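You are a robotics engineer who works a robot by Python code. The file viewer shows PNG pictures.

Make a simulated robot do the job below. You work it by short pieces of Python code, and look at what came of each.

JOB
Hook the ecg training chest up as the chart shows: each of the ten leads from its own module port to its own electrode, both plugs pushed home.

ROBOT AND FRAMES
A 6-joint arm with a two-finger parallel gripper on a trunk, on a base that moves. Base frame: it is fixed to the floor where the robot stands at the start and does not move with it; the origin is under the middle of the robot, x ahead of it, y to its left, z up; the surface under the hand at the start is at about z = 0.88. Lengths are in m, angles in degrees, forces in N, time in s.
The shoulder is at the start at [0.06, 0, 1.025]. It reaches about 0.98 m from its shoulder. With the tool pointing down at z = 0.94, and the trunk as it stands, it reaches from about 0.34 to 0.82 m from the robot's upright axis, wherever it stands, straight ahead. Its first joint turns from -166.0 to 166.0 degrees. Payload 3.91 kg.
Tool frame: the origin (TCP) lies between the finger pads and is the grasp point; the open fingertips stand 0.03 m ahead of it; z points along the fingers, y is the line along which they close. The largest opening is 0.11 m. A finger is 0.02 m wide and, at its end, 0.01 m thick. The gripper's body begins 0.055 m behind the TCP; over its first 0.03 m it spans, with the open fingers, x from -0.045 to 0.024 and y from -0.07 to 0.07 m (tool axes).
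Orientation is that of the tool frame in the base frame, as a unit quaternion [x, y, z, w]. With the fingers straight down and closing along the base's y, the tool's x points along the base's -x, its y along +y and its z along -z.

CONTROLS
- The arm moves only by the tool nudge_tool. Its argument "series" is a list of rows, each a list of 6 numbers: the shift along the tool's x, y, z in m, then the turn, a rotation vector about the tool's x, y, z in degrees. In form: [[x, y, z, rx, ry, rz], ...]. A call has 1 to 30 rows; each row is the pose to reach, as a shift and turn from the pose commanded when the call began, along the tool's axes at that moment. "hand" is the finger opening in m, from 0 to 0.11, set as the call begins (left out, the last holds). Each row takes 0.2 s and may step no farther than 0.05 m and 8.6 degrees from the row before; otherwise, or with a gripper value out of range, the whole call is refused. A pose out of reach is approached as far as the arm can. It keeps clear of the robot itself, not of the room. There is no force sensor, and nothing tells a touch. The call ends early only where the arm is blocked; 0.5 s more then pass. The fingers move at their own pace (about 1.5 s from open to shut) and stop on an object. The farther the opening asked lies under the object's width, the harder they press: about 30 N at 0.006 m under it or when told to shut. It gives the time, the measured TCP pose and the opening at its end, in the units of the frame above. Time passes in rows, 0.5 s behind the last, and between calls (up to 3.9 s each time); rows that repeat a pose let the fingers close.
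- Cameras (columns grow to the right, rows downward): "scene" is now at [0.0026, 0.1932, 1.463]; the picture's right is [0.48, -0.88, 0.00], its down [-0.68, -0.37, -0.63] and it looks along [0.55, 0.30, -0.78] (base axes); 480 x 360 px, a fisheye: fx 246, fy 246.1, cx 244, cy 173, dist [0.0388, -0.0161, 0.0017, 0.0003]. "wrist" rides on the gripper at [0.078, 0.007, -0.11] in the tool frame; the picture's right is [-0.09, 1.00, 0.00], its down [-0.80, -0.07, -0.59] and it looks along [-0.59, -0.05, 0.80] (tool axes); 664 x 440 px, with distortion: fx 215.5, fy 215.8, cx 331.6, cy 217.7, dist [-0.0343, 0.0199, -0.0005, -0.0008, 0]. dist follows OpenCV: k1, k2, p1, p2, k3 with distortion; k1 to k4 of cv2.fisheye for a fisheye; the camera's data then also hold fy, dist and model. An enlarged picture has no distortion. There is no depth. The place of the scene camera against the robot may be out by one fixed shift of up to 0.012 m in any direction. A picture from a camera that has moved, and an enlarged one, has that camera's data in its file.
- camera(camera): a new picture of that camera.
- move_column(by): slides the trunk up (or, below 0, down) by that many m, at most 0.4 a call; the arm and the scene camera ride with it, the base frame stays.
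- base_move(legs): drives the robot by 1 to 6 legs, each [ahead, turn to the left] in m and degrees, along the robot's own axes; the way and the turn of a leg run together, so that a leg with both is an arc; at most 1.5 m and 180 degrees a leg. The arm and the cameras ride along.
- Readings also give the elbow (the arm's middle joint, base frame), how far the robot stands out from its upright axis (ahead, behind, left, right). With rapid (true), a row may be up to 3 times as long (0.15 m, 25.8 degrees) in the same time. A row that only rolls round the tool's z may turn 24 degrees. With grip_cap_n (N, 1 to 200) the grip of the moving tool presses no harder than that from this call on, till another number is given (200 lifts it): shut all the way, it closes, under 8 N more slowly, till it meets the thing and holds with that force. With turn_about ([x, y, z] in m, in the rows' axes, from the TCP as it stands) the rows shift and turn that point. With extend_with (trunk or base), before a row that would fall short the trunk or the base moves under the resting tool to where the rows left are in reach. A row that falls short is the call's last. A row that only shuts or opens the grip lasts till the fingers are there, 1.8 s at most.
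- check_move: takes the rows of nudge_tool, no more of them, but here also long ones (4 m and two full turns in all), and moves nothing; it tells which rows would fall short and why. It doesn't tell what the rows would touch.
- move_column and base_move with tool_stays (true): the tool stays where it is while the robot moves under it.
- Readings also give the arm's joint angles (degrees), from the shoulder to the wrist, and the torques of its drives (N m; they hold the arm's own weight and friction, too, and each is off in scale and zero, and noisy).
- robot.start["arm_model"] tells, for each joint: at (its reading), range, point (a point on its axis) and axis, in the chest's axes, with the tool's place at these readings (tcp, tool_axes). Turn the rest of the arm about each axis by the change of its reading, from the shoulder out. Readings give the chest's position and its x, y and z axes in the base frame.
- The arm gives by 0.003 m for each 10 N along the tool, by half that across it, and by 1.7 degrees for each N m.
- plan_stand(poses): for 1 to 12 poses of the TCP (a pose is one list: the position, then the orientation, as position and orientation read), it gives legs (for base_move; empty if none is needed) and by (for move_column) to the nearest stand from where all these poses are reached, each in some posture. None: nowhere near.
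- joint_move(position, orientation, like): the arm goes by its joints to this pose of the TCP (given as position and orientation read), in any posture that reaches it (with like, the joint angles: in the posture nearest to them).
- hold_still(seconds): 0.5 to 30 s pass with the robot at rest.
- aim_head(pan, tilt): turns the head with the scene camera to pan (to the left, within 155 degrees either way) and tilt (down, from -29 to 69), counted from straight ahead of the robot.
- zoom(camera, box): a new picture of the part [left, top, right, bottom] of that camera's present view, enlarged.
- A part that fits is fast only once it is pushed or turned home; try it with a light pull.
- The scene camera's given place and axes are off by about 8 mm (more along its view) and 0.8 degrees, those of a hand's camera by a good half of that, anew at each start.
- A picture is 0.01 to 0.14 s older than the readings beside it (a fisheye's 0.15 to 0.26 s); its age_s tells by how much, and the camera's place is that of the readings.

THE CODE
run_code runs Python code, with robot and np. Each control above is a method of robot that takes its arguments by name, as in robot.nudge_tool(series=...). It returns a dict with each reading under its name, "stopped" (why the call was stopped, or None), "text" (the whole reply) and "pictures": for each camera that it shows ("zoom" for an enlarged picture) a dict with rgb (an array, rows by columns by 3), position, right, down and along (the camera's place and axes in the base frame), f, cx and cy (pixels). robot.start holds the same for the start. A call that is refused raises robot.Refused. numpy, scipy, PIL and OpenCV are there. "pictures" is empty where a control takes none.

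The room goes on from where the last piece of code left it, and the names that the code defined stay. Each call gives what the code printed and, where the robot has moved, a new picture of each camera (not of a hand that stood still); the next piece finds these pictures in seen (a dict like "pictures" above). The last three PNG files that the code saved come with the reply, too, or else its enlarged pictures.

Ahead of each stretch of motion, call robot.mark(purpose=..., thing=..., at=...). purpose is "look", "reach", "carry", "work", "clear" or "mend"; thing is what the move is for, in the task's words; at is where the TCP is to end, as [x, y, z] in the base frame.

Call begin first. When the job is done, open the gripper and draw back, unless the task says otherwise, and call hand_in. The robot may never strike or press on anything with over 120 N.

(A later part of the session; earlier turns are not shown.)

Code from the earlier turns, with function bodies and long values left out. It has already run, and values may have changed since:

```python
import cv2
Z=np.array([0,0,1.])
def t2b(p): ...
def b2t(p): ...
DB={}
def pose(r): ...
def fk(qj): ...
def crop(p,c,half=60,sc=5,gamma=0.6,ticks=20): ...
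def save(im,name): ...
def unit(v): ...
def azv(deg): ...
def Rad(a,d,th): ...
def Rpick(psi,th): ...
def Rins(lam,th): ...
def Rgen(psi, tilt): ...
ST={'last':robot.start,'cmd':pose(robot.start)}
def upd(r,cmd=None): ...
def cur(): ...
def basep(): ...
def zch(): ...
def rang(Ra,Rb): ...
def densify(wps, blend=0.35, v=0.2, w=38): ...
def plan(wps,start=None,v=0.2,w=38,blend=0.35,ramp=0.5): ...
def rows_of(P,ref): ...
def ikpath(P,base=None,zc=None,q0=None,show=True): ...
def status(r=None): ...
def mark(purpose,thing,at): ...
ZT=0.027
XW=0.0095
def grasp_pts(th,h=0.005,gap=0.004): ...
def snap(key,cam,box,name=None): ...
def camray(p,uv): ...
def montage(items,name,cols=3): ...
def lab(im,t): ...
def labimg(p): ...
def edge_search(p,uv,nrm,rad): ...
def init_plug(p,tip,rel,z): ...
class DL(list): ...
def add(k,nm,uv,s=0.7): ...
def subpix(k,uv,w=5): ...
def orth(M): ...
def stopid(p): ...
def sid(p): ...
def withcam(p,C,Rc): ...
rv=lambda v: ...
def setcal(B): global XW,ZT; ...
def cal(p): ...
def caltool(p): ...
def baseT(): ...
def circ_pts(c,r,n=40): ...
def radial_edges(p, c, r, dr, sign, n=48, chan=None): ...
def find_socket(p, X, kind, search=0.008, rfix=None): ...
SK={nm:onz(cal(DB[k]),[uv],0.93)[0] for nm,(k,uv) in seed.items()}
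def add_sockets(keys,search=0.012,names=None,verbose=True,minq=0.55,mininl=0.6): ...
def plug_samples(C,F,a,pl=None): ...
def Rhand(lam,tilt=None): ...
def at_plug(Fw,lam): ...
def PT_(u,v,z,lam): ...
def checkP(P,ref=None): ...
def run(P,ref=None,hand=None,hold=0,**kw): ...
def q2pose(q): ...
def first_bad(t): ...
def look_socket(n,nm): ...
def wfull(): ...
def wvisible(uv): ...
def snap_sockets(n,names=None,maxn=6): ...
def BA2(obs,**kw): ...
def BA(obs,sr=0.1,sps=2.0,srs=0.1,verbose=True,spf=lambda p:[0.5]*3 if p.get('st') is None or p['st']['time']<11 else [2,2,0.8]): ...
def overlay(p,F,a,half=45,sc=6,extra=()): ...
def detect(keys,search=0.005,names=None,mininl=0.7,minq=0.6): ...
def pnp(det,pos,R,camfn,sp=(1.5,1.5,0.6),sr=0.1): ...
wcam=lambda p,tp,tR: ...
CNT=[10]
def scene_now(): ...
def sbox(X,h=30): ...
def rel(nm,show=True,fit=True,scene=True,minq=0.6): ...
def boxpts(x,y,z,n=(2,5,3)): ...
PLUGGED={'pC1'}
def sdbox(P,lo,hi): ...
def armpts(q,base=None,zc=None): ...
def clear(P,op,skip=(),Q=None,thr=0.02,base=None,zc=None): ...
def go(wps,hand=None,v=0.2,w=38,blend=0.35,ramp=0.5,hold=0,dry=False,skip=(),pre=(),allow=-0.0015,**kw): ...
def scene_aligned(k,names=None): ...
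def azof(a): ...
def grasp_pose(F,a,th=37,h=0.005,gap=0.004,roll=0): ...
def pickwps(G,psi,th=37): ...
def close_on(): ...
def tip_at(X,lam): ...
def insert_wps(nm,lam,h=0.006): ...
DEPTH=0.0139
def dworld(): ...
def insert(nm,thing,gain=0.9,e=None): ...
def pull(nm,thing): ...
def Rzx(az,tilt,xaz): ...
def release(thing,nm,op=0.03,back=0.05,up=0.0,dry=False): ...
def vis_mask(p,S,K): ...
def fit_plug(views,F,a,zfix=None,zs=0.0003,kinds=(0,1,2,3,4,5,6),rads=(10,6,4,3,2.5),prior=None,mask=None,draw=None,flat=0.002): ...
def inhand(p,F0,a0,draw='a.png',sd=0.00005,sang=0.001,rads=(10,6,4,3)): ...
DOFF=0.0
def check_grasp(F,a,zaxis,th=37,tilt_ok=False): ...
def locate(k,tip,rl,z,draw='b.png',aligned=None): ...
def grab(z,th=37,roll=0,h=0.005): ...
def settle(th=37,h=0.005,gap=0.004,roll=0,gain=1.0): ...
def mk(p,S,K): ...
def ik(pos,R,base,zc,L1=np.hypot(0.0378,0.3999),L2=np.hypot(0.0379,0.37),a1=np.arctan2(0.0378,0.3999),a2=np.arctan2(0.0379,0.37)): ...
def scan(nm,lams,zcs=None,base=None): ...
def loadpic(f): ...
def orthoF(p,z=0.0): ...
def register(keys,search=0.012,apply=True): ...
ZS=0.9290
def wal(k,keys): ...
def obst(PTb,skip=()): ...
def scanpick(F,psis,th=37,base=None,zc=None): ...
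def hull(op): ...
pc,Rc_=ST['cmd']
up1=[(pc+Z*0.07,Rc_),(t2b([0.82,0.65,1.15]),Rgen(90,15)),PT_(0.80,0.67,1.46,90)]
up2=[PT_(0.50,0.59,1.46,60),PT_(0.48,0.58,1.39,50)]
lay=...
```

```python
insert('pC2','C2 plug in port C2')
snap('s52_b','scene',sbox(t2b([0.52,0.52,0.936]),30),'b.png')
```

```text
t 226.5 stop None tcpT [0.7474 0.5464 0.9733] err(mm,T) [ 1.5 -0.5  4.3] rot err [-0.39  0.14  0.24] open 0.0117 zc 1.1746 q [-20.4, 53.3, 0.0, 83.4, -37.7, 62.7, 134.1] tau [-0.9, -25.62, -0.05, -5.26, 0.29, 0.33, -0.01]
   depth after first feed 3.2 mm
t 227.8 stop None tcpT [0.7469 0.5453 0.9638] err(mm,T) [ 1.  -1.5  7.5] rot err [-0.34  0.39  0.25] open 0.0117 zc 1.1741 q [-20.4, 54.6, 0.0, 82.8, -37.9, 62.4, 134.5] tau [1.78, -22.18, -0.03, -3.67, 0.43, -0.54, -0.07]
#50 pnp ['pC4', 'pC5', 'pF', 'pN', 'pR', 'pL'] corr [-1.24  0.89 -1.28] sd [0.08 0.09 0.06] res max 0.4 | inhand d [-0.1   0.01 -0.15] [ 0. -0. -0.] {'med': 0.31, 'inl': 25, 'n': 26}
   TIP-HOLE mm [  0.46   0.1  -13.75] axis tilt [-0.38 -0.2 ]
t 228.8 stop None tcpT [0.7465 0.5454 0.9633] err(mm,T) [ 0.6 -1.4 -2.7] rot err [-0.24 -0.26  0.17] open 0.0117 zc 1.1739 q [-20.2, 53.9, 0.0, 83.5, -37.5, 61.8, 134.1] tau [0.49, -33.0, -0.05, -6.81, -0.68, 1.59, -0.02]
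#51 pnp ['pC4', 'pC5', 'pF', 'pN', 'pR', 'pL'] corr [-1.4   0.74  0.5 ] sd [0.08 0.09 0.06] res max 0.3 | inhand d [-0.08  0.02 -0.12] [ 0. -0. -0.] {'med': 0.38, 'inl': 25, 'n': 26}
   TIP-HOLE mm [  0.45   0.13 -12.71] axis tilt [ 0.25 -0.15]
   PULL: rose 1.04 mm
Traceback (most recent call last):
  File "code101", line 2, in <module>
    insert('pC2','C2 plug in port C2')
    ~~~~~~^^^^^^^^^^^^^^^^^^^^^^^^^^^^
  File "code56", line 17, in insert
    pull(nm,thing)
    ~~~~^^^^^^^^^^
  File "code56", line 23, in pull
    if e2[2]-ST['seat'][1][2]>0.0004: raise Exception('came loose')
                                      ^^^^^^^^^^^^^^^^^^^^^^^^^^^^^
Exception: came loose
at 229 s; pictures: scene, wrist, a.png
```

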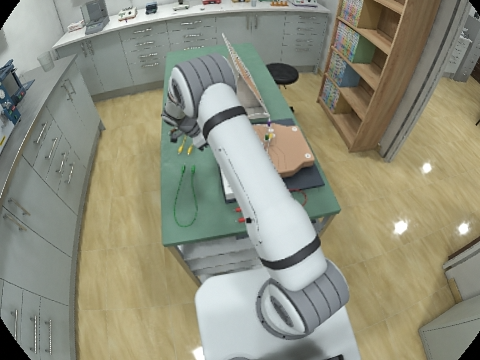

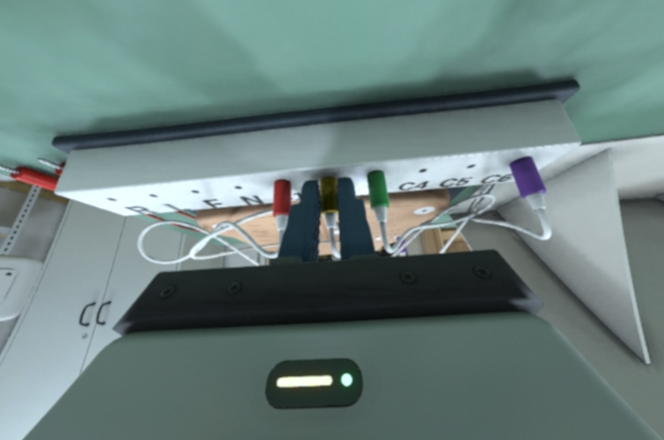

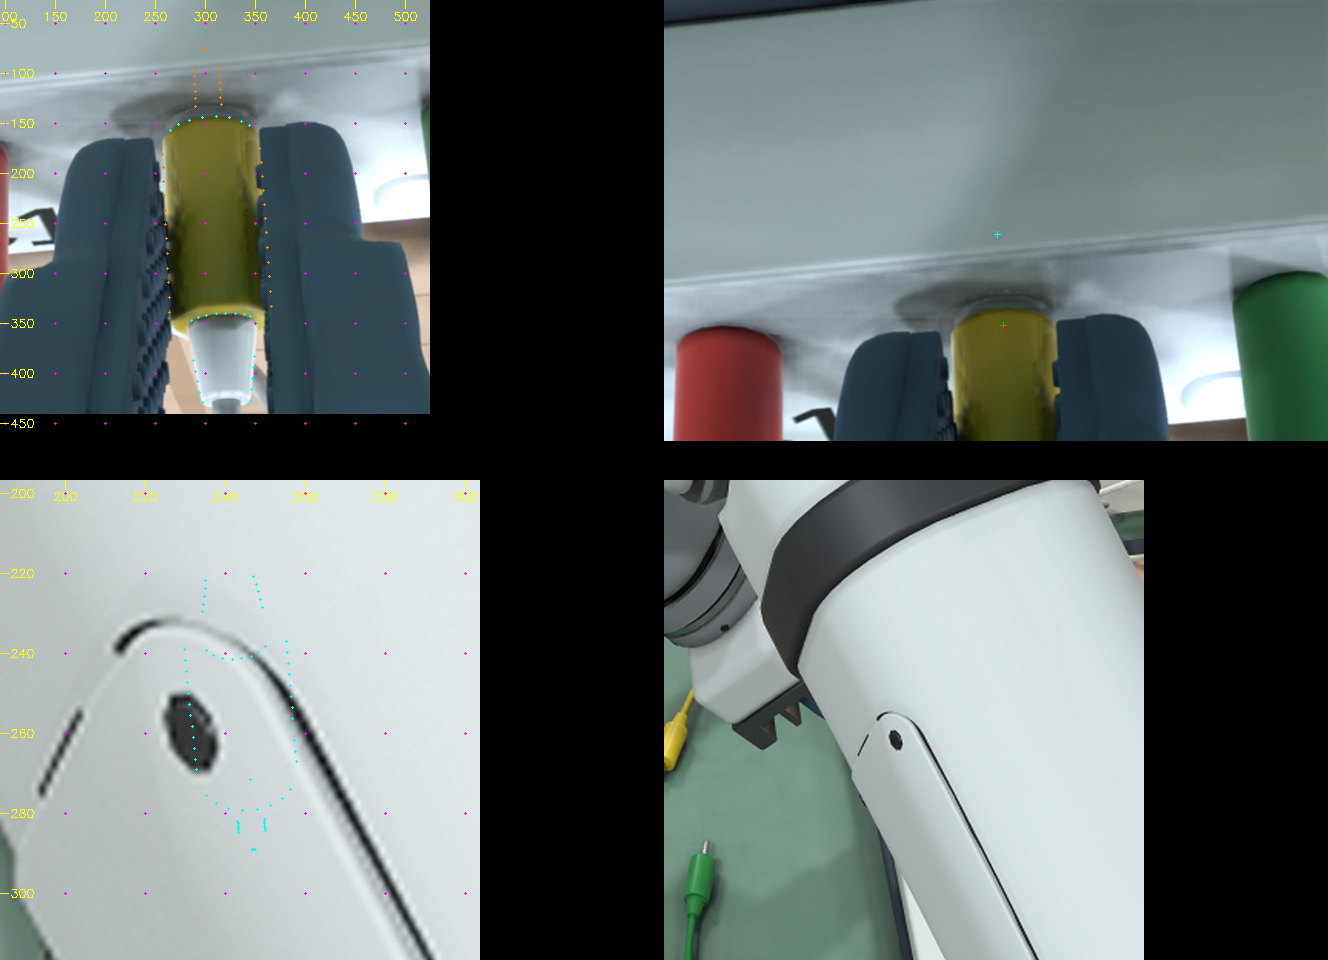

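```python
def insert(nm,thing,gain=0.9,e=None):
    e=(ST['rel']['e'] if e is None else e)+DOFF*dworld(); pc,Rc_=ST['cmd']; z0=cur()[0][2]; c=-gain*np.r_[e[:2],0]; h=e[2]
    mark('work',thing+': push home',cur()[0]+c-Z*(h+DEPTH))
    ds=[0.2*h,0.5*h,0.8*h,h+0.001,h+0.004,h+0.007]; cs=[0.6,1,1,1,1,1]
    run([(pc+c*k-Z*d,Rc_) for d,k in zip(ds,cs)])
    dep=z0-cur()[0][2]-h; print('   depth after first feed %.1f mm'%(dep*1000))
    if dep<0.002:
        e1=rel(nm)
        if e1[2]>-0.002: raise Exception('pin did not enter')
    D=h+DEPTH; ST['neutral']=(pc+c-Z*(D+ST.pop('nadj',0)),Rc_)
    run([(pc+c-Z*d,Rc_) for d in (h+0.010,h+0.0135,h+0.017,D+0.005,D+0.006)])
    e1=rel(nm,show=False,scene=False,fit=True); ST['seat']=(cur()[0],e1)
    dc=e1[2]-0.58*(-(e1@dworld())); print('   seated depth corrected %.2f'%(dc*1000))
    if dc>-0.0134: rel(nm); raise Exception('not seated')
    pull(nm,thing)
def pull(nm,thing):
    pn,Rc_=ST['neutral']
    mark('work',thing+': light pull',cur()[0])
    run([(pn-Z*0.003,Rc_),(pn,Rc_),(pn+Z*0.0015,Rc_),(pn+Z*0.0019,Rc_)])
    e2=rel(nm); print('   PULL: rose %.2f mm'%((e2[2]-ST['seat'][1][2])*1000))
    if e2[2]-ST['seat'][1][2]>0.0003: raise Exception('came loose')
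    PLUGGED.add(nm)
pc,Rc_=ST['cmd']
mark('mend','C2 plug in port C2: lift clear',pc+Z*0.017)
r=run([(pc+Z*d,Rc_) for d in (0.002,0.006,0.011,0.016,0.020,0.021,0.019,0.016)])
e=rel('pC2')
```

```text
t 230.7 stop None tcpT [0.7474 0.5465 0.9826] err(mm,T) [ 1.5 -0.3  0.6] rot err [-0.09 -0.03  0.14] open 0.0117 zc 1.1743 q [-20.3, 52.3, 0.0, 83.4, -37.0, 63.5, 133.2] tau [0.33, -28.22, 0.11, -6.25, -0.41, 0.37, -0.02]
#52 pnp ['pC2', 'pC4', 'pC5', 'pF', 'pN', 'pR', 'pL'] corr [-1.26  0.39  0.65] sd [0.1  0.09 0.06] res max 0.4 | inhand d [-0.    0.03 -0.01] [ 0.  0. -0.] {'med': 0.97, 'inl': 25, 'n': 41}
   TIP-HOLE mm [1.25 0.91 6.68] axis tilt [ 0.02 -0.13]
at 231 s; pictures: scene, wrist, a.png
```

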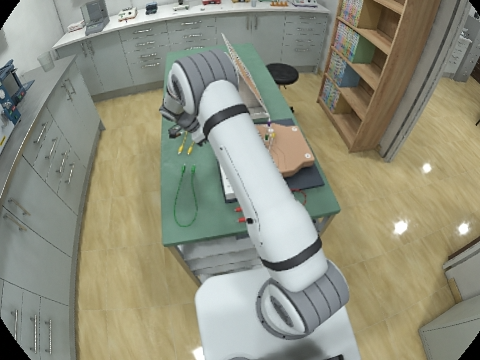

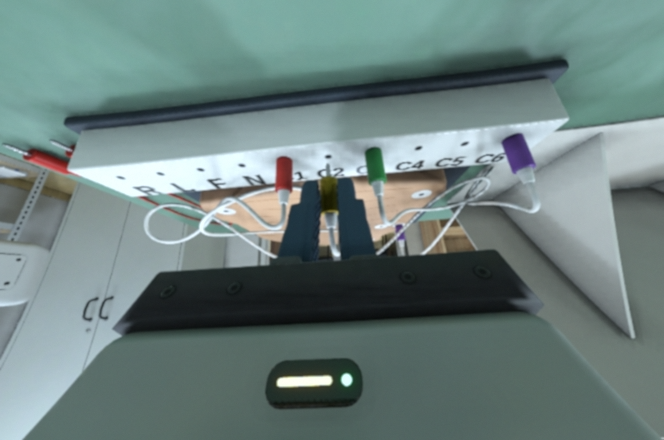

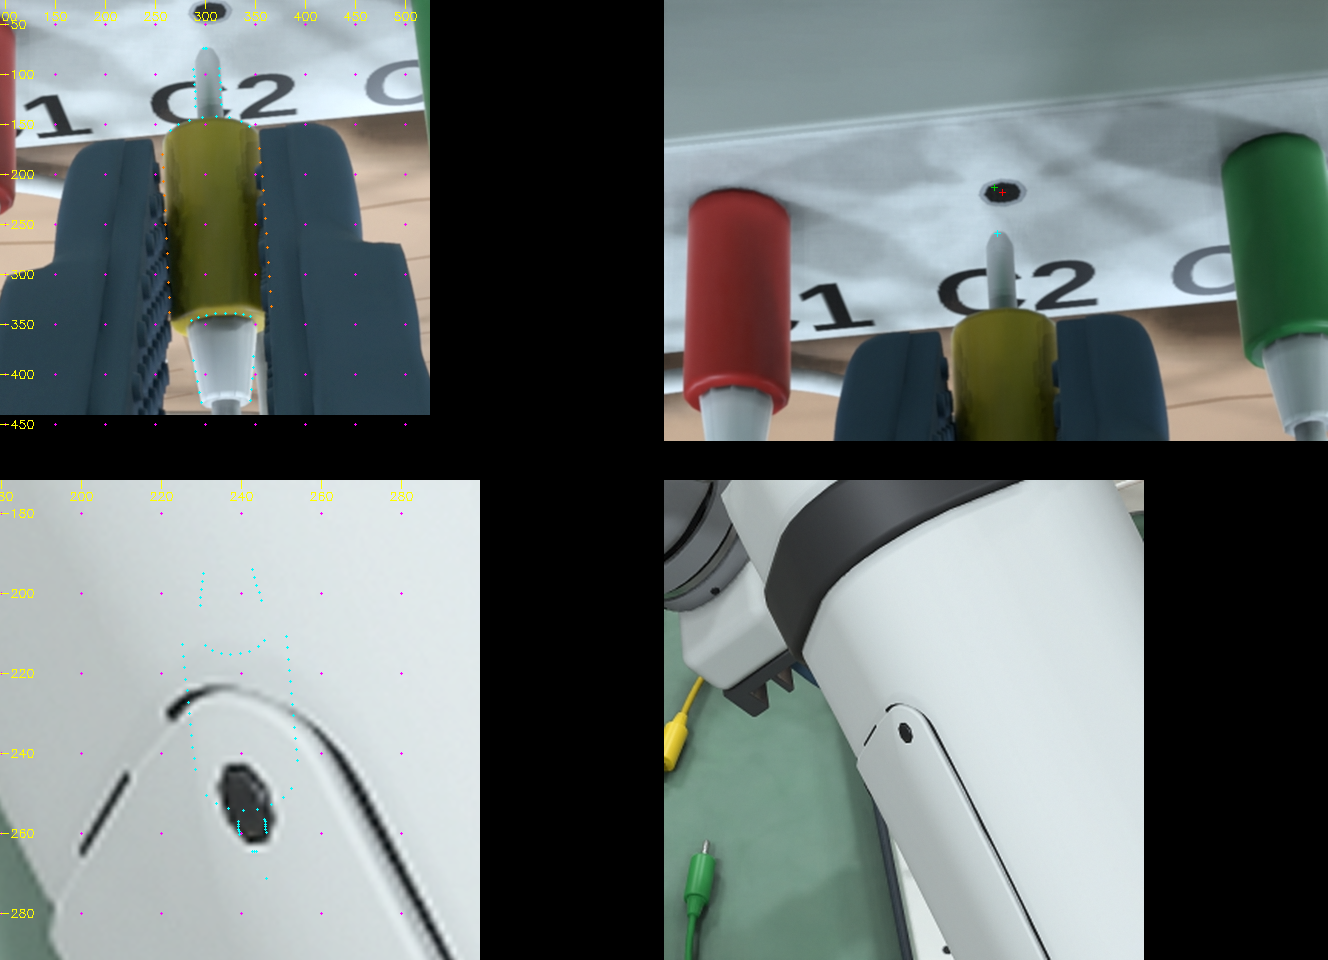

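```python
insert('pC2','C2 plug in port C2',gain=0.6,e=t2b([0.0008,0.0008,0.0064]))
snap('s54_b','scene',sbox(t2b([0.52,0.52,0.936]),30),'b.png')
```

```text
t 232.4 stop None tcpT [0.747  0.5472 0.9709] err(mm,T) [1.6 0.8 2.3] rot err [-0.18  0.1   0.17] open 0.0117 zc 1.1743 q [-20.3, 53.6, 0.0, 83.0, -37.5, 62.8, 133.8] tau [0.64, -26.28, 0.04, -5.98, -0.07, -0.03, -0.07]
   depth after first feed 5.3 mm
t 233.4 stop None tcpT [0.7468 0.5454 0.9624] err(mm,T) [ 1.4 -0.9  6.7] rot err [-0.24  0.37  0.21] open 0.0117 zc 1.1747 q [-20.4, 54.6, 0.0, 82.7, -37.9, 62.5, 134.4] tau [-0.02, -21.88, 0.07, -4.8, 0.48, -0.66, 0.0]
#53 pnp ['pC4', 'pC5', 'pF', 'pN', 'pR', 'pL'] corr [-1.18  0.76  0.24] sd [0.08 0.1  0.06] res max 0.2 | inhand d [-0.09  0.01 -0.14] [-0.  0.  0.] {'med': 0.28, 'inl': 25, 'n': 26}
   TIP-HOLE mm [  0.48   0.15 -13.64] axis tilt [-0.37 -0.18]
   seated depth corrected -13.91
t 234.3 stop None tcpT [0.7464 0.5452 0.9626] err(mm,T) [ 1.  -1.1 -1. ] rot err [-0.09 -0.03  0.14] open 0.0117 zc 1.1741 q [-20.2, 54.3, 0.0, 83.0, -37.5, 62.1, 134.1] tau [1.01, -30.91, 0.04, -6.96, -0.57, 0.71, -0.07]
#54 pnp ['pC4', 'pC5', 'pF', 'pN', 'pR', 'pL'] corr [-1.11  0.79  0.09] sd [0.08 0.09 0.06] res max 0.2 | inhand d [-0.1   0.01 -0.16] [-0. -0.  0.] {'med': 0.29, 'inl': 25, 'n': 26}
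   TIP-HOLE mm [  0.49   0.16 -13.7 ] axis tilt [ 0.02 -0.01]
   PULL: rose -0.06 mm
at 235 s; pictures: scene, wrist, a.png, b.png
```

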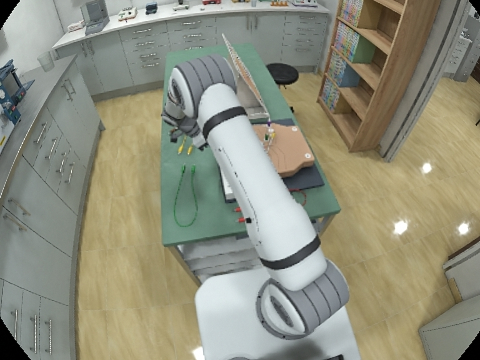

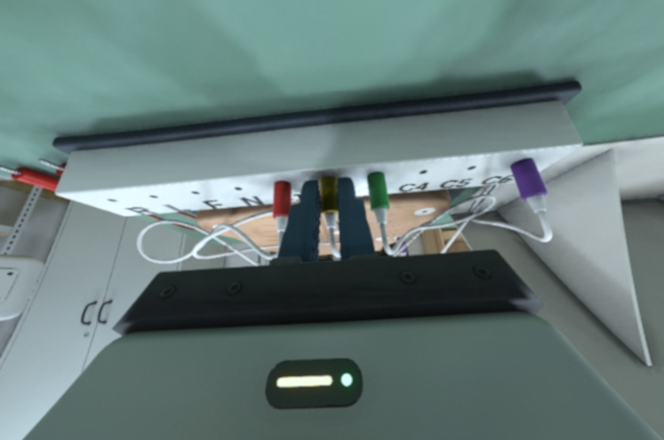

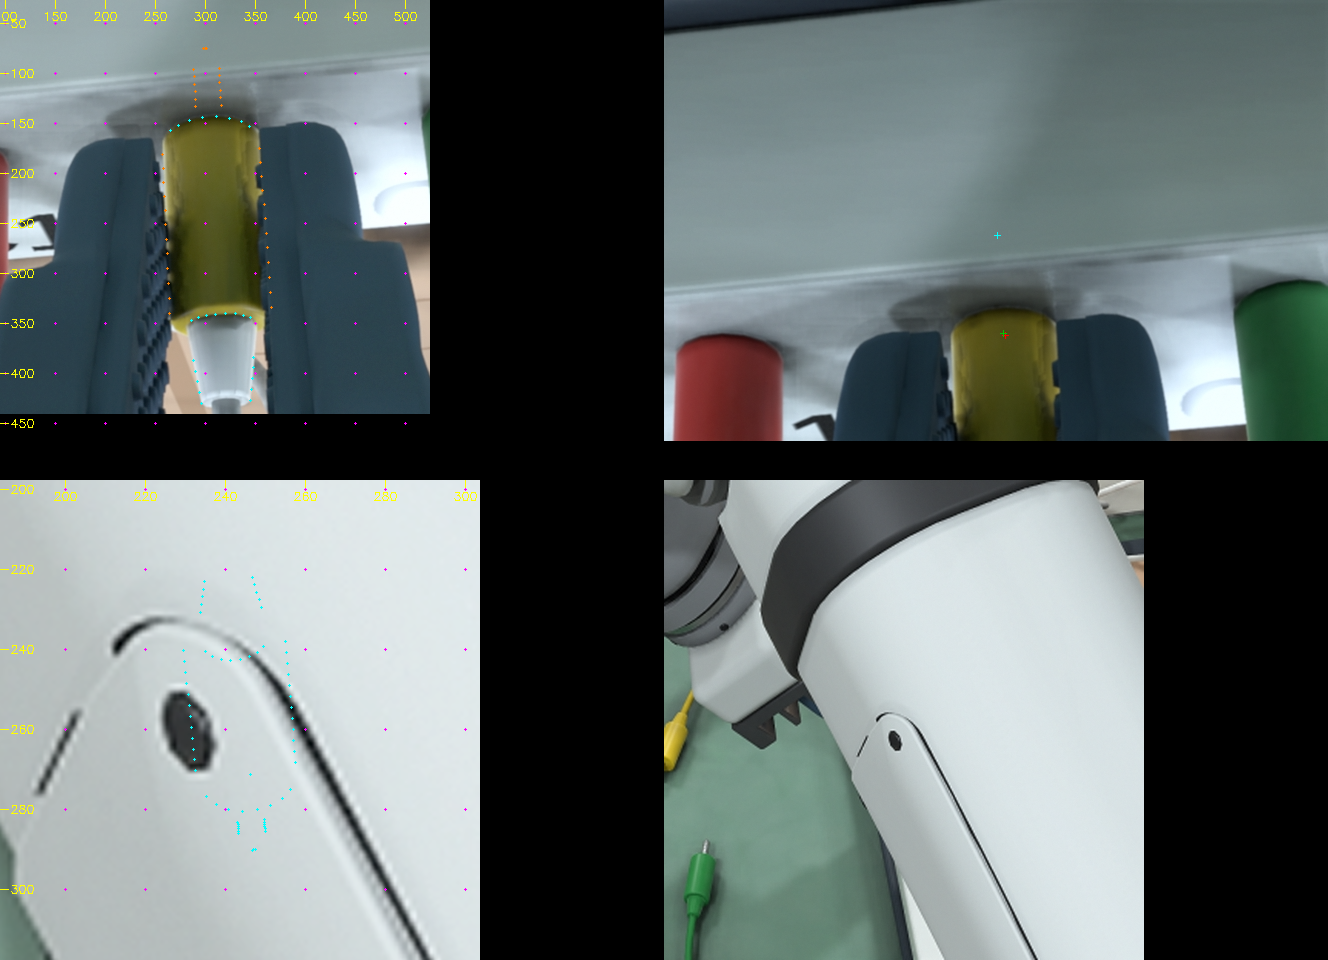

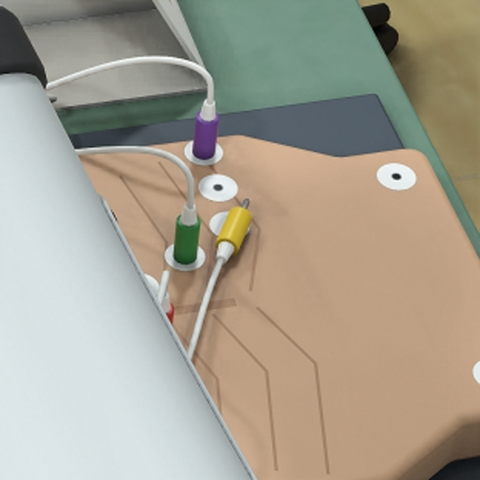

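```python
import inspect
snap('s60_b','scene',sbox(t2b([0.52,0.50,ZS]),30),'b0.png')
snap('s60_w','scene',sbox(t2b([0.62,0.58,ZS]),110),'b1.png')
s=DB['s60_b']; print(s['rgb'].shape)
save(np.hstack([cv2.resize(DB['s60_b']['rgb'],None,fx=2,fy=2,interpolation=cv2.INTER_CUBIC),cv2.resize(DB['s60_w']['rgb'],None,fx=2,fy=2,interpolation=cv2.INTER_CUBIC)]),'a.png')
```

```text
(480, 480, 3)
at 235 s; pictures: b0.png, b1.png, a.png
```

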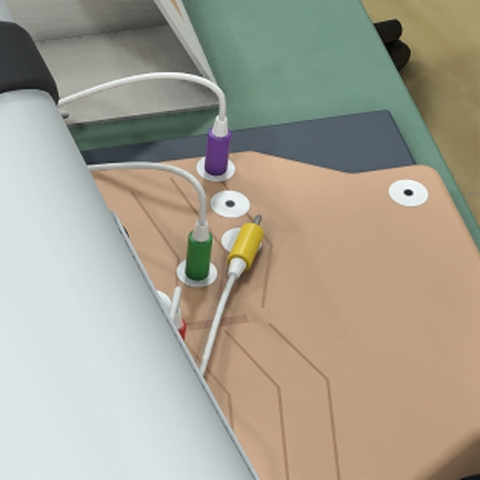

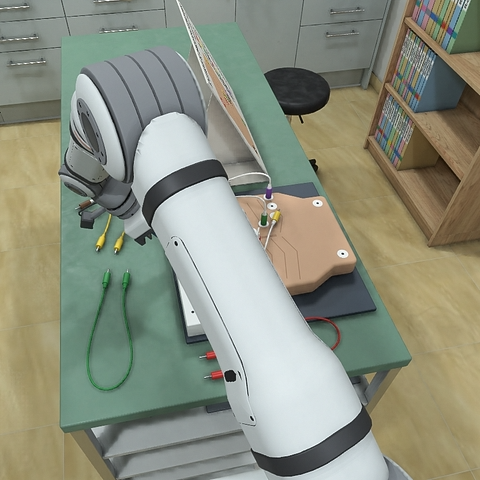

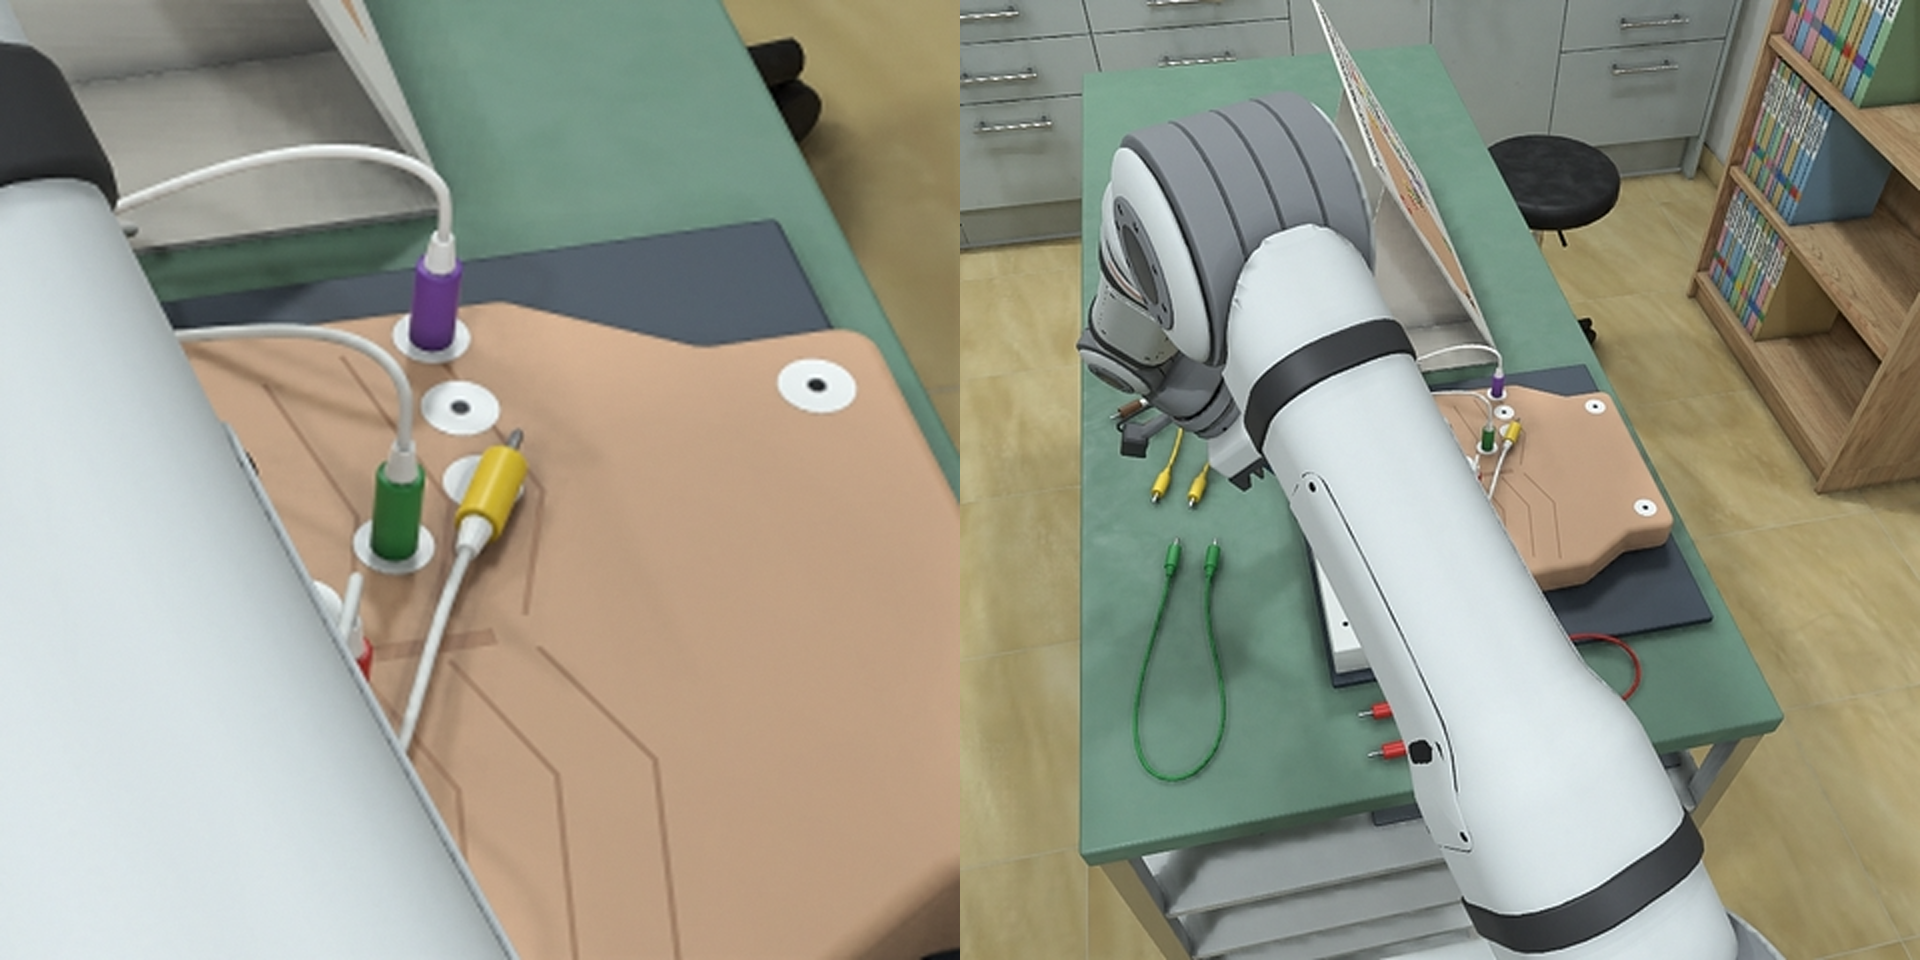

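```python
F2,a2=locate('s60_b',(259,216),(233,277),ZS+0.0066)
az=azof(a2)
scanpick(F2,[az,az-8,az-15])
for zc in [1.1,1.05,1.0]:
    print(zc); scanpick(F2,[az],zc=zc)
for th in [30,45,55]:
    print('th',th); scanpick(F2,[az],th=th)
scan('eC2',[130,140,148,155,165])
status()
```

```text
plug at [0.5082 0.5043 0.9356] az -122.4 {'med': 0.24, 'inl': 65, 'n': 65}
psi -122.44751021316344 D 0.476 [[4.0, 47.0, 115.0, -142.0, 38.0, -14.0]]   near: finger-eC3 -6.2@0; block-eC1 -2.6@0; finger-chest 1.6@0; body-eC1 4.6@0; finger-eC1 16.3@0; block-chest 19.8@0
psi -130.44751021316344 D 0.491 [[2.0, 48.0, 113.0, -127.0, 39.0, -20.0]]   near: finger-eC3 -5.7@0; block-eC1 -4.4@0; finger-chest 1.6@0; body-eC1 5.6@0; block-chest 19.8@0; finger-eC1 20.2@0
psi -137.44751021316344 D 0.507 [[-0.0, 49.0, 109.0, -115.0, 41.0, -25.0]]   near: block-eC1 -2.3@0; finger-eC3 -2.1@0; finger-chest 1.6@0; body-eC1 4.5@0; finger-eC1 16.2@0; block-chest 19.8@0
1.1
psi -122.44751021316344 D 0.467 [[4.0, 37.0, 117.0, -135.0, 32.0, -23.0]]   near: finger-eC3 -6.2@0; block-eC1 -2.6@0; finger-chest 1.6@0; body-eC1 4.6@0; finger-eC1 16.3@0; block-chest 19.8@0
1.05
psi -122.44751021316344 D 0.468 [[4.0, 31.0, 117.0, -126.0, 28.0, -32.0]]   near: finger-eC3 -6.2@0; block-eC1 -2.6@0; finger-chest 1.6@0; body-eC1 4.6@0; finger-eC1 16.3@0; block-chest 19.8@0
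1.0
psi -122.44751021316344 D 0.473 [[4.0, 26.0, 116.0, -115.0, 25.0, -45.0]]   near: finger-eC3 -6.2@0; block-eC1 -2.6@0; finger-chest 1.6@0; body-eC1 4.6@0; finger-eC1 16.3@0; block-chest 19.8@0
th 30
psi -122.44751021316344 D 0.469 [[3.0, 49.0, 117.0, -146.0, 48.0, -9.0]]   near: finger-eC3 -5.6@0; body-eC1 -3.7@0; block-eC1 -1.9@0; finger-chest 1.6@0; block-chest 8.2@0; finger-eC1 10.8@0; body-chest 29.4@0
th 45
psi -122.44751021316344 D 0.490 [[6.0, 45.0, 113.0, -134.0, 27.0, -23.0]]   near: finger-eC3 -6.2@0; finger-chest 1.6@0; block-eC1 2.8@0; body-eC1 11.9@0; finger-eC1 25.3@0
th 55
psi -122.44751021316344 D 0.514 [[7.0, 44.0, 108.0, -106.0, 15.0, -52.0]]   near: finger-eC3 -5.4@0; finger-chest 1.6@0; block-eC1 8.2@0; body-eC1 24.7@0
zc 1.17 lam 130 D 0.517 [[19.0, 44.0, 107.0, 75.0, 30.0, -126.0]]   near: finger-eC1 -5.0@0; finger-chest 4.6@0; finger-eC3 5.5@0
zc 1.17 lam 140 D 0.539 [[20.0, 46.0, 103.0, 65.0, 37.0, -125.0]]   near: finger-eC1 0.6@0; finger-eC3 3.6@0; finger-chest 4.6@0
zc 1.17 lam 148 D 0.557 [[20.0, 47.0, 99.0, 58.0, 42.0, -126.0]]   near: finger-eC3 2.0@0; finger-eC1 3.3@0; finger-chest 4.6@0
zc 1.17 lam 155 D 0.574 [[21.0, 49.0, 96.0, 53.0, 46.0, -127.0]]   near: finger-eC3 -0.6@0; finger-chest 4.6@0; finger-eC1 6.2@0
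zc 1.17 lam 165 D 0.597 [[21.0, 51.0, 90.0, 46.0, 53.0, -129.0]]   near: finger-eC3 -3.9@0; finger-chest 4.6@0; finger-eC1 8.5@0
t 234.3 stop None tcpT [0.7464 0.5452 0.9626] err(mm,T) [ 1.  -1.1 -1. ] rot err [-0.09 -0.03  0.14] open 0.0117 zc 1.1741 q [-20.2, 54.3, 0.0, 83.0, -37.5, 62.1, 134.1] tau [1.01, -30.91, 0.04, -6.96, -0.57, 0.71, -0.07]
at 235 s; pictures: b.png
```

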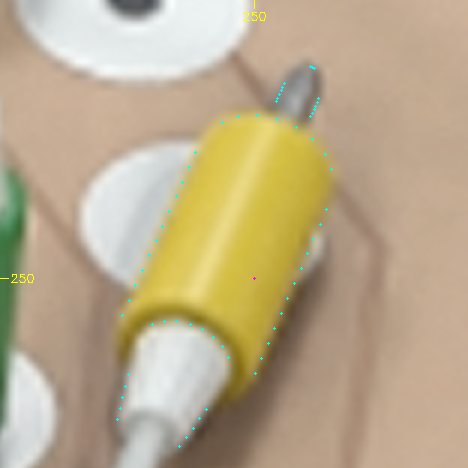

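```python
for th in [60,70,80,90]:
    G=grasp_pose(F2,a2,th); sols,D=ik(*G,basep(),zch()); print(th,sols[0].round(0),end=''); clear([G],0.022,thr=0.03)
for uv,ps in [((0.485,0.51),-122),((0.475,0.515),-122),((0.465,0.52),-122),((0.475,0.51),-116),((0.465,0.515),-116)]:
    print(uv); scanpick(t2b([*uv,ZS+0.0062]),[ps])
```

```text
60 [  8.  44.   0. 105. -76.  12. -83.]   near: finger-eC3 -3.9@0; finger-chest 1.6@0; block-eC1 15.4@0
70 [   9.   45.    0.   98.  -24.   19. -135.]   near: finger-eC3 -3.6@0; finger-chest 1.6@0; block-eC1 28.6@0
80 [  11.   48.    0.   91.   -7.   32. -153.]   near: finger-eC3 -1.0@0; finger-chest 1.6@0
90 [  12.   52.    0.   81.   -0.   47. -160.]   near: finger-chest 1.6@0; finger-eC3 4.2@0
(0.485, 0.51)
psi -122 D 0.473 [[7.0, 47.0, 116.0, -147.0, 38.0, -12.0]]   near: finger-chest 1.2@0; finger-eC3 4.7@0; body-eC1 5.7@0; block-eC1 10.4@0; block-chest 19.4@0; finger-eC1 22.9@0
(0.475, 0.515)
psi -122 D 0.469 [[9.0, 47.0, 117.0, -149.0, 38.0, -11.0]]   near: finger-chest 1.2@0; body-eC1 6.3@0; finger-eC3 15.7@0; block-chest 19.4@0; block-eC1 21.2@0; finger-eC1 26.6@0
(0.465, 0.52)
psi -122 D 0.466 [[10.0, 46.0, 117.0, -151.0, 38.0, -10.0]]   near: finger-chest 1.2@0; body-eC1 7.1@0; block-chest 19.4@0; finger-eC3 26.7@0
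(0.475, 0.51)
psi -116 D 0.467 [[11.0, 46.0, 117.0, -160.0, 37.0, -7.0]]   near: finger-chest 1.2@0; body-eC1 5.7@0; finger-eC3 17.8@0; block-chest 19.4@0
(0.465, 0.515)
psi -116 D 0.464 [[12.0, 46.0, 118.0, -162.0, 37.0, -6.0]]   near: finger-chest 1.2@0; body-eC1 5.7@0; block-chest 19.4@0; finger-eC3 28.9@0
at 235 s; pictures: none, as the robot has not moved
```

```python
G=grasp_pose(F2,a2,90)
release('C2 plug in port C2','pC2',op=0.019,back=0.055)
p0,R0=ST['cmd']
w=[(t2b([0.76,0.55,1.07]),Rgen(45,-28)),(t2b([0.68,0.55,1.10]),Rgen(110,-12)),(t2b([0.58,0.53,1.08]),Rgen(180,0)),(G[0]+Z*0.07,G[1]),(G[0]+Z*0.03,G[1])]
mark('reach','C2 lead, free plug',G[0])
print(go(w,hand=0.023,w=45,dry=True))
```

```text
rows 7 ok True Dmax 0.639 end [-23.  52.  80. -35.  68. 132.] min [-23.  52.  80. -38.  62. 132.] max [-20.  55.  83. -35.  68. 134.] step 2.1
   near: finger-module 3.7@0; finger-pC1 5.0@0; finger-pC3 5.1@0
t 236.5 stop None tcpT [0.7763 0.5445 1.009 ] err(mm,T) [-0.7 -1.8  2.3] rot err [-0.01 -0.19  0.1 ] open 0.0187 zc 1.1743 q [-22.8, 51.4, 0.0, 80.1, -34.7, 67.9, 131.9] tau [0.32, -28.18, 0.02, -6.77, -0.31, 0.51, -0.08]
rows 31 ok True Dmax 0.636 end [  12.   49.   81.   -0.   49. -160.] min [ -23.   29.   81.  -41.   31. -160.] max [ 12.  51. 103.   6.  67. 131.] step 17.6
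   near: finger-eC3 5.2@30
would fall short: row 22, 23, 24, 25, 26, 27, 28, 29, 30 (row 22: joint 6 at its end (1 is at the shoulder); short by 0.003 m and 101.0 degrees; another posture of the arm reaches the last pose; with extend_with the robot looks for a place from which the rows are in reach)
False
at 236 s; pictures: scene, wrist
```

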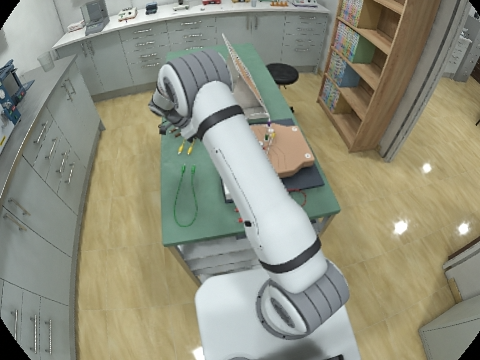

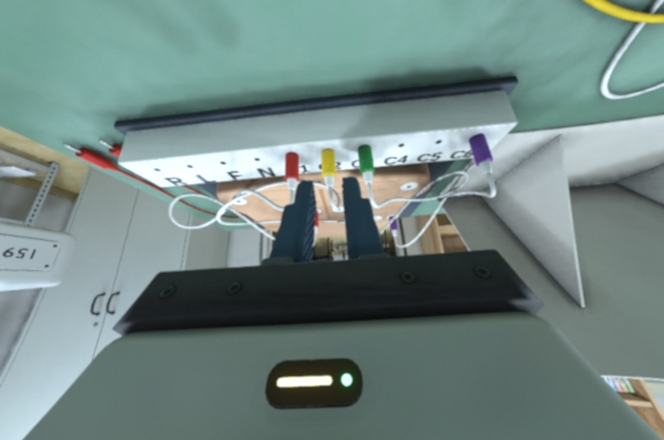

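```python
def go2(wps,hand=None,v=0.2,w=38,blend=0.35,ramp=0.5,skip=(),pre=(),allow=-0.0015,dry=False,split=None):
    pre=list(pre); P=pre+plan(wps,start=pre[-1] if pre else ST['cmd'],v=v,w=w,blend=blend,ramp=ramp)
    ok,Q=ikpath(P); W_=clear(P,hand if hand else ST['last']['opening'],skip,Q); hit=[k for k,(m,i) in W_.items() if m<allow]
    if dry: return ok and not hit
    if not ok or hit: raise Exception('path not ok')
    n=split or len(P)//2
    for j,ch in enumerate((P[:n],P[n:])):
        ok2,t=checkP(ch)
        if not ok2: print(t); raise Exception('half %d not ok'%j)
        r=run(ch,hand=hand if j==0 else None)
    return r
P=plan(w,start=ST['cmd'],w=45); print(len(P),checkP(P[:15]))
```

```text
31 (True, 'every row is in reach')
at 236 s; pictures: scene, wrist
```

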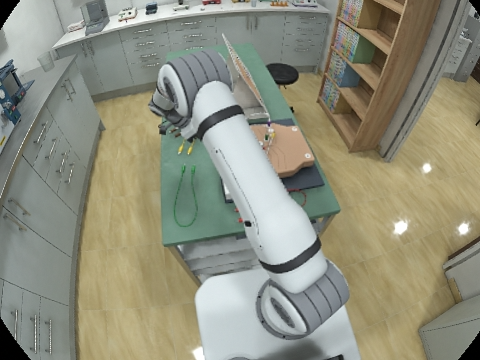

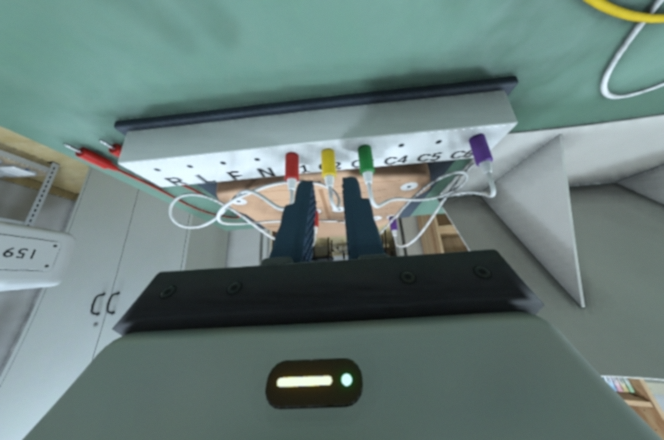

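```python
go2(w,hand=0.023,w=40)
CNT[0]+=1; n=CNT[0]
k='w%d_g'%n; snap(k,'wrist',[252,110,412,216],'b0.png'); k2='s%d_g'%n; snap(k2,'scene',sbox(t2b([0.52,0.52,0.95]),30),'b1.png')
wv=cal(DB[k]); ims=DL(); m=lambda p,S,K:np.where(K==1,0.2,1.0)
F1,a1,info=fit_plug([wv],F2,a2,zfix=ZS+0.0066,zs=0.0002,rads=(24,16,10,6,3),mask=m,draw=ims); print(b2t(F1),azof(a1),info)
ims+= [DB[k]['rgb'],DB[k2]['rgb']]; montage(ims,'a.png',2)
```

```text
rows 34 ok True Dmax 0.636 end [  12.   49.   81.   -0.   49. -160.] min [ -23.   29.   81.  -42.   31. -160.] max [ 12.  51. 103.   6.  67. 131.] step 15.8
   near: finger-eC3 5.2@33
t 240.3 stop None tcpT [0.6627 0.5452 1.0954] err(mm,T) [-0.6 -1.1 -0.2] rot err [ 0.1  -0.45 -0.2 ] open 0.0229 zc 1.1743 q [0.1, 31.1, 0.0, 97.1, 6.7, 42.6, -35.9] tau [0.15, -23.15, -0.04, -6.96, 0.06, -0.27, 0.01]
t 244.0 stop None tcpT [0.5155 0.515  0.9902] err(mm,T) [ 0.  -0.7  0.9] rot err [ 0.15 -0.44 -0.14] open 0.0229 zc 1.1743 q [12.2, 48.9, 0.0, 82.0, 0.5, 49.2, -159.8] tau [0.82, -28.46, -0.03, -6.74, 0.07, -0.09, -0.01]
[0.5093 0.5042 0.9356] -122.33428708769826 {'med': 0.25, 'inl': 50, 'n': 53}
at 244 s; pictures: scene, wrist, b0.png, b1.png, a.png
```

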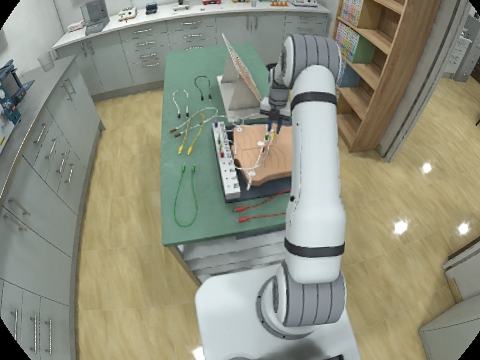

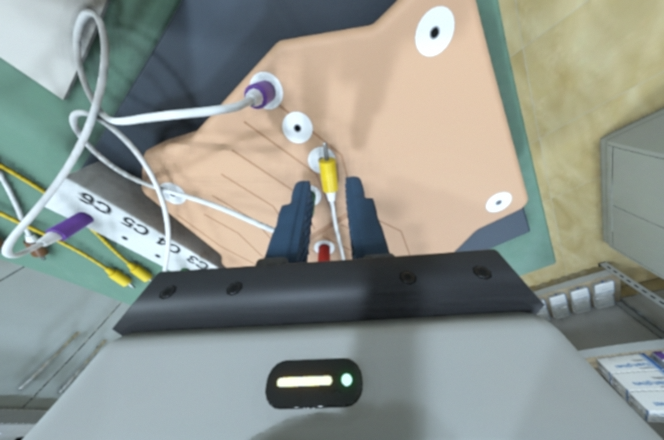

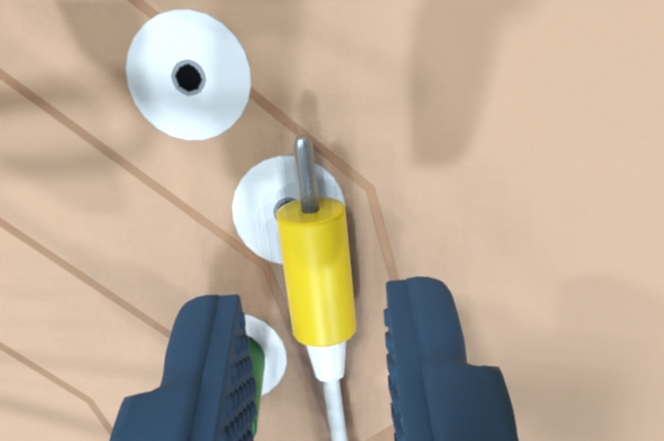

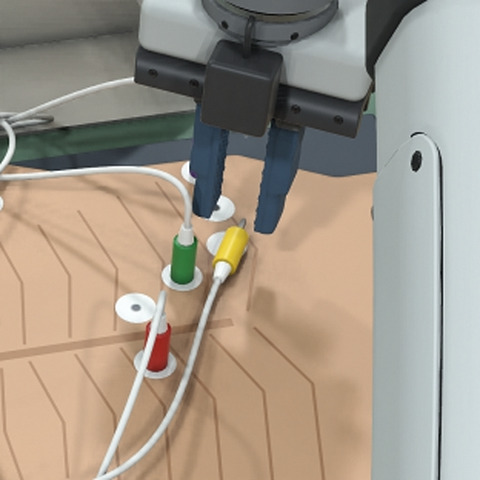

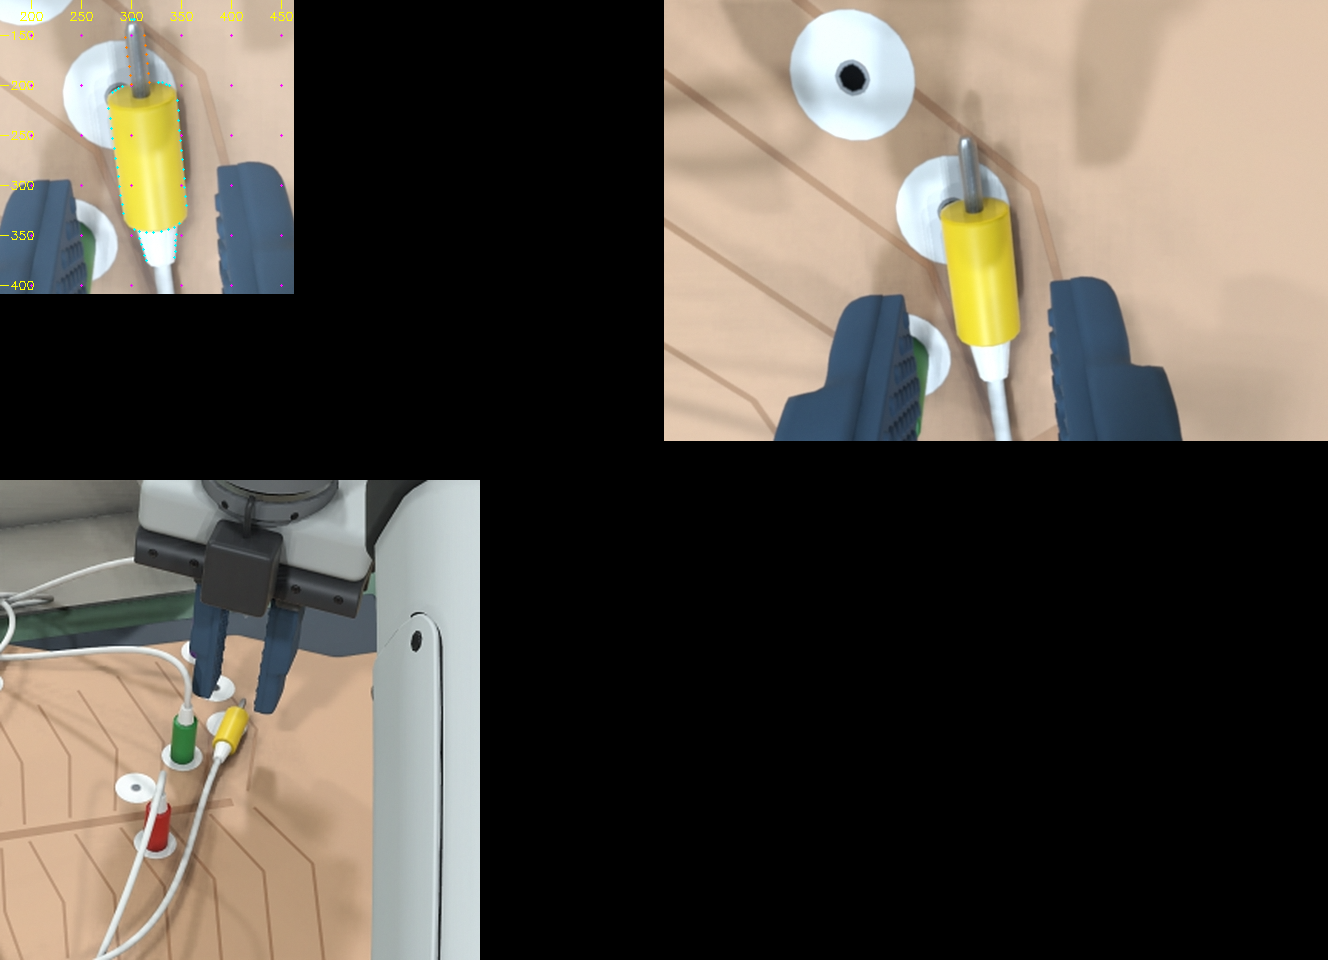

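```python
print(ZT,XW)
G=grasp_pose(0.5*(F1+F2),a1,90)
go([(G[0]-Z*0.0007,G[1])],v=0.08,ramp=0.3)
Fg,ag=check_grasp(F1,a1,ZS+0.0066,90)
```

```text
0.028692951520221055 0.009514192547250305
rows 4 ok True Dmax 0.634 end [  12.   52.   81.   -0.   47. -160.] min [  12.   50.   81.   -0.   47. -160.] max [  12.   52.   81.   -0.   49. -160.] step 1.0
   near: finger-chest 0.9@3; finger-eC3 3.9@3
t 245.2 stop None tcpT [0.5167 0.5138 0.9598] err(mm,T) [ 0.8 -1.9  1.2] rot err [ 0.11 -0.33 -0.26] open 0.0229 zc 1.1743 q [12.1, 51.7, 0.0, 81.9, 0.5, 46.5, -159.6] tau [0.74, -28.44, 0.05, -6.75, 0.08, -0.09, -0.03]
#56 plug [0.5091 0.504  0.9352] az -122.3 {'med': 0.27, 'inl': 52, 'n': 53} z by size 0.9348
   offset from nominal grasp mm: along -1.0 down 0.8 side 1.3; yaw -0.3 corner above surface 2.3
at 245 s; pictures: scene, wrist, a.png
```

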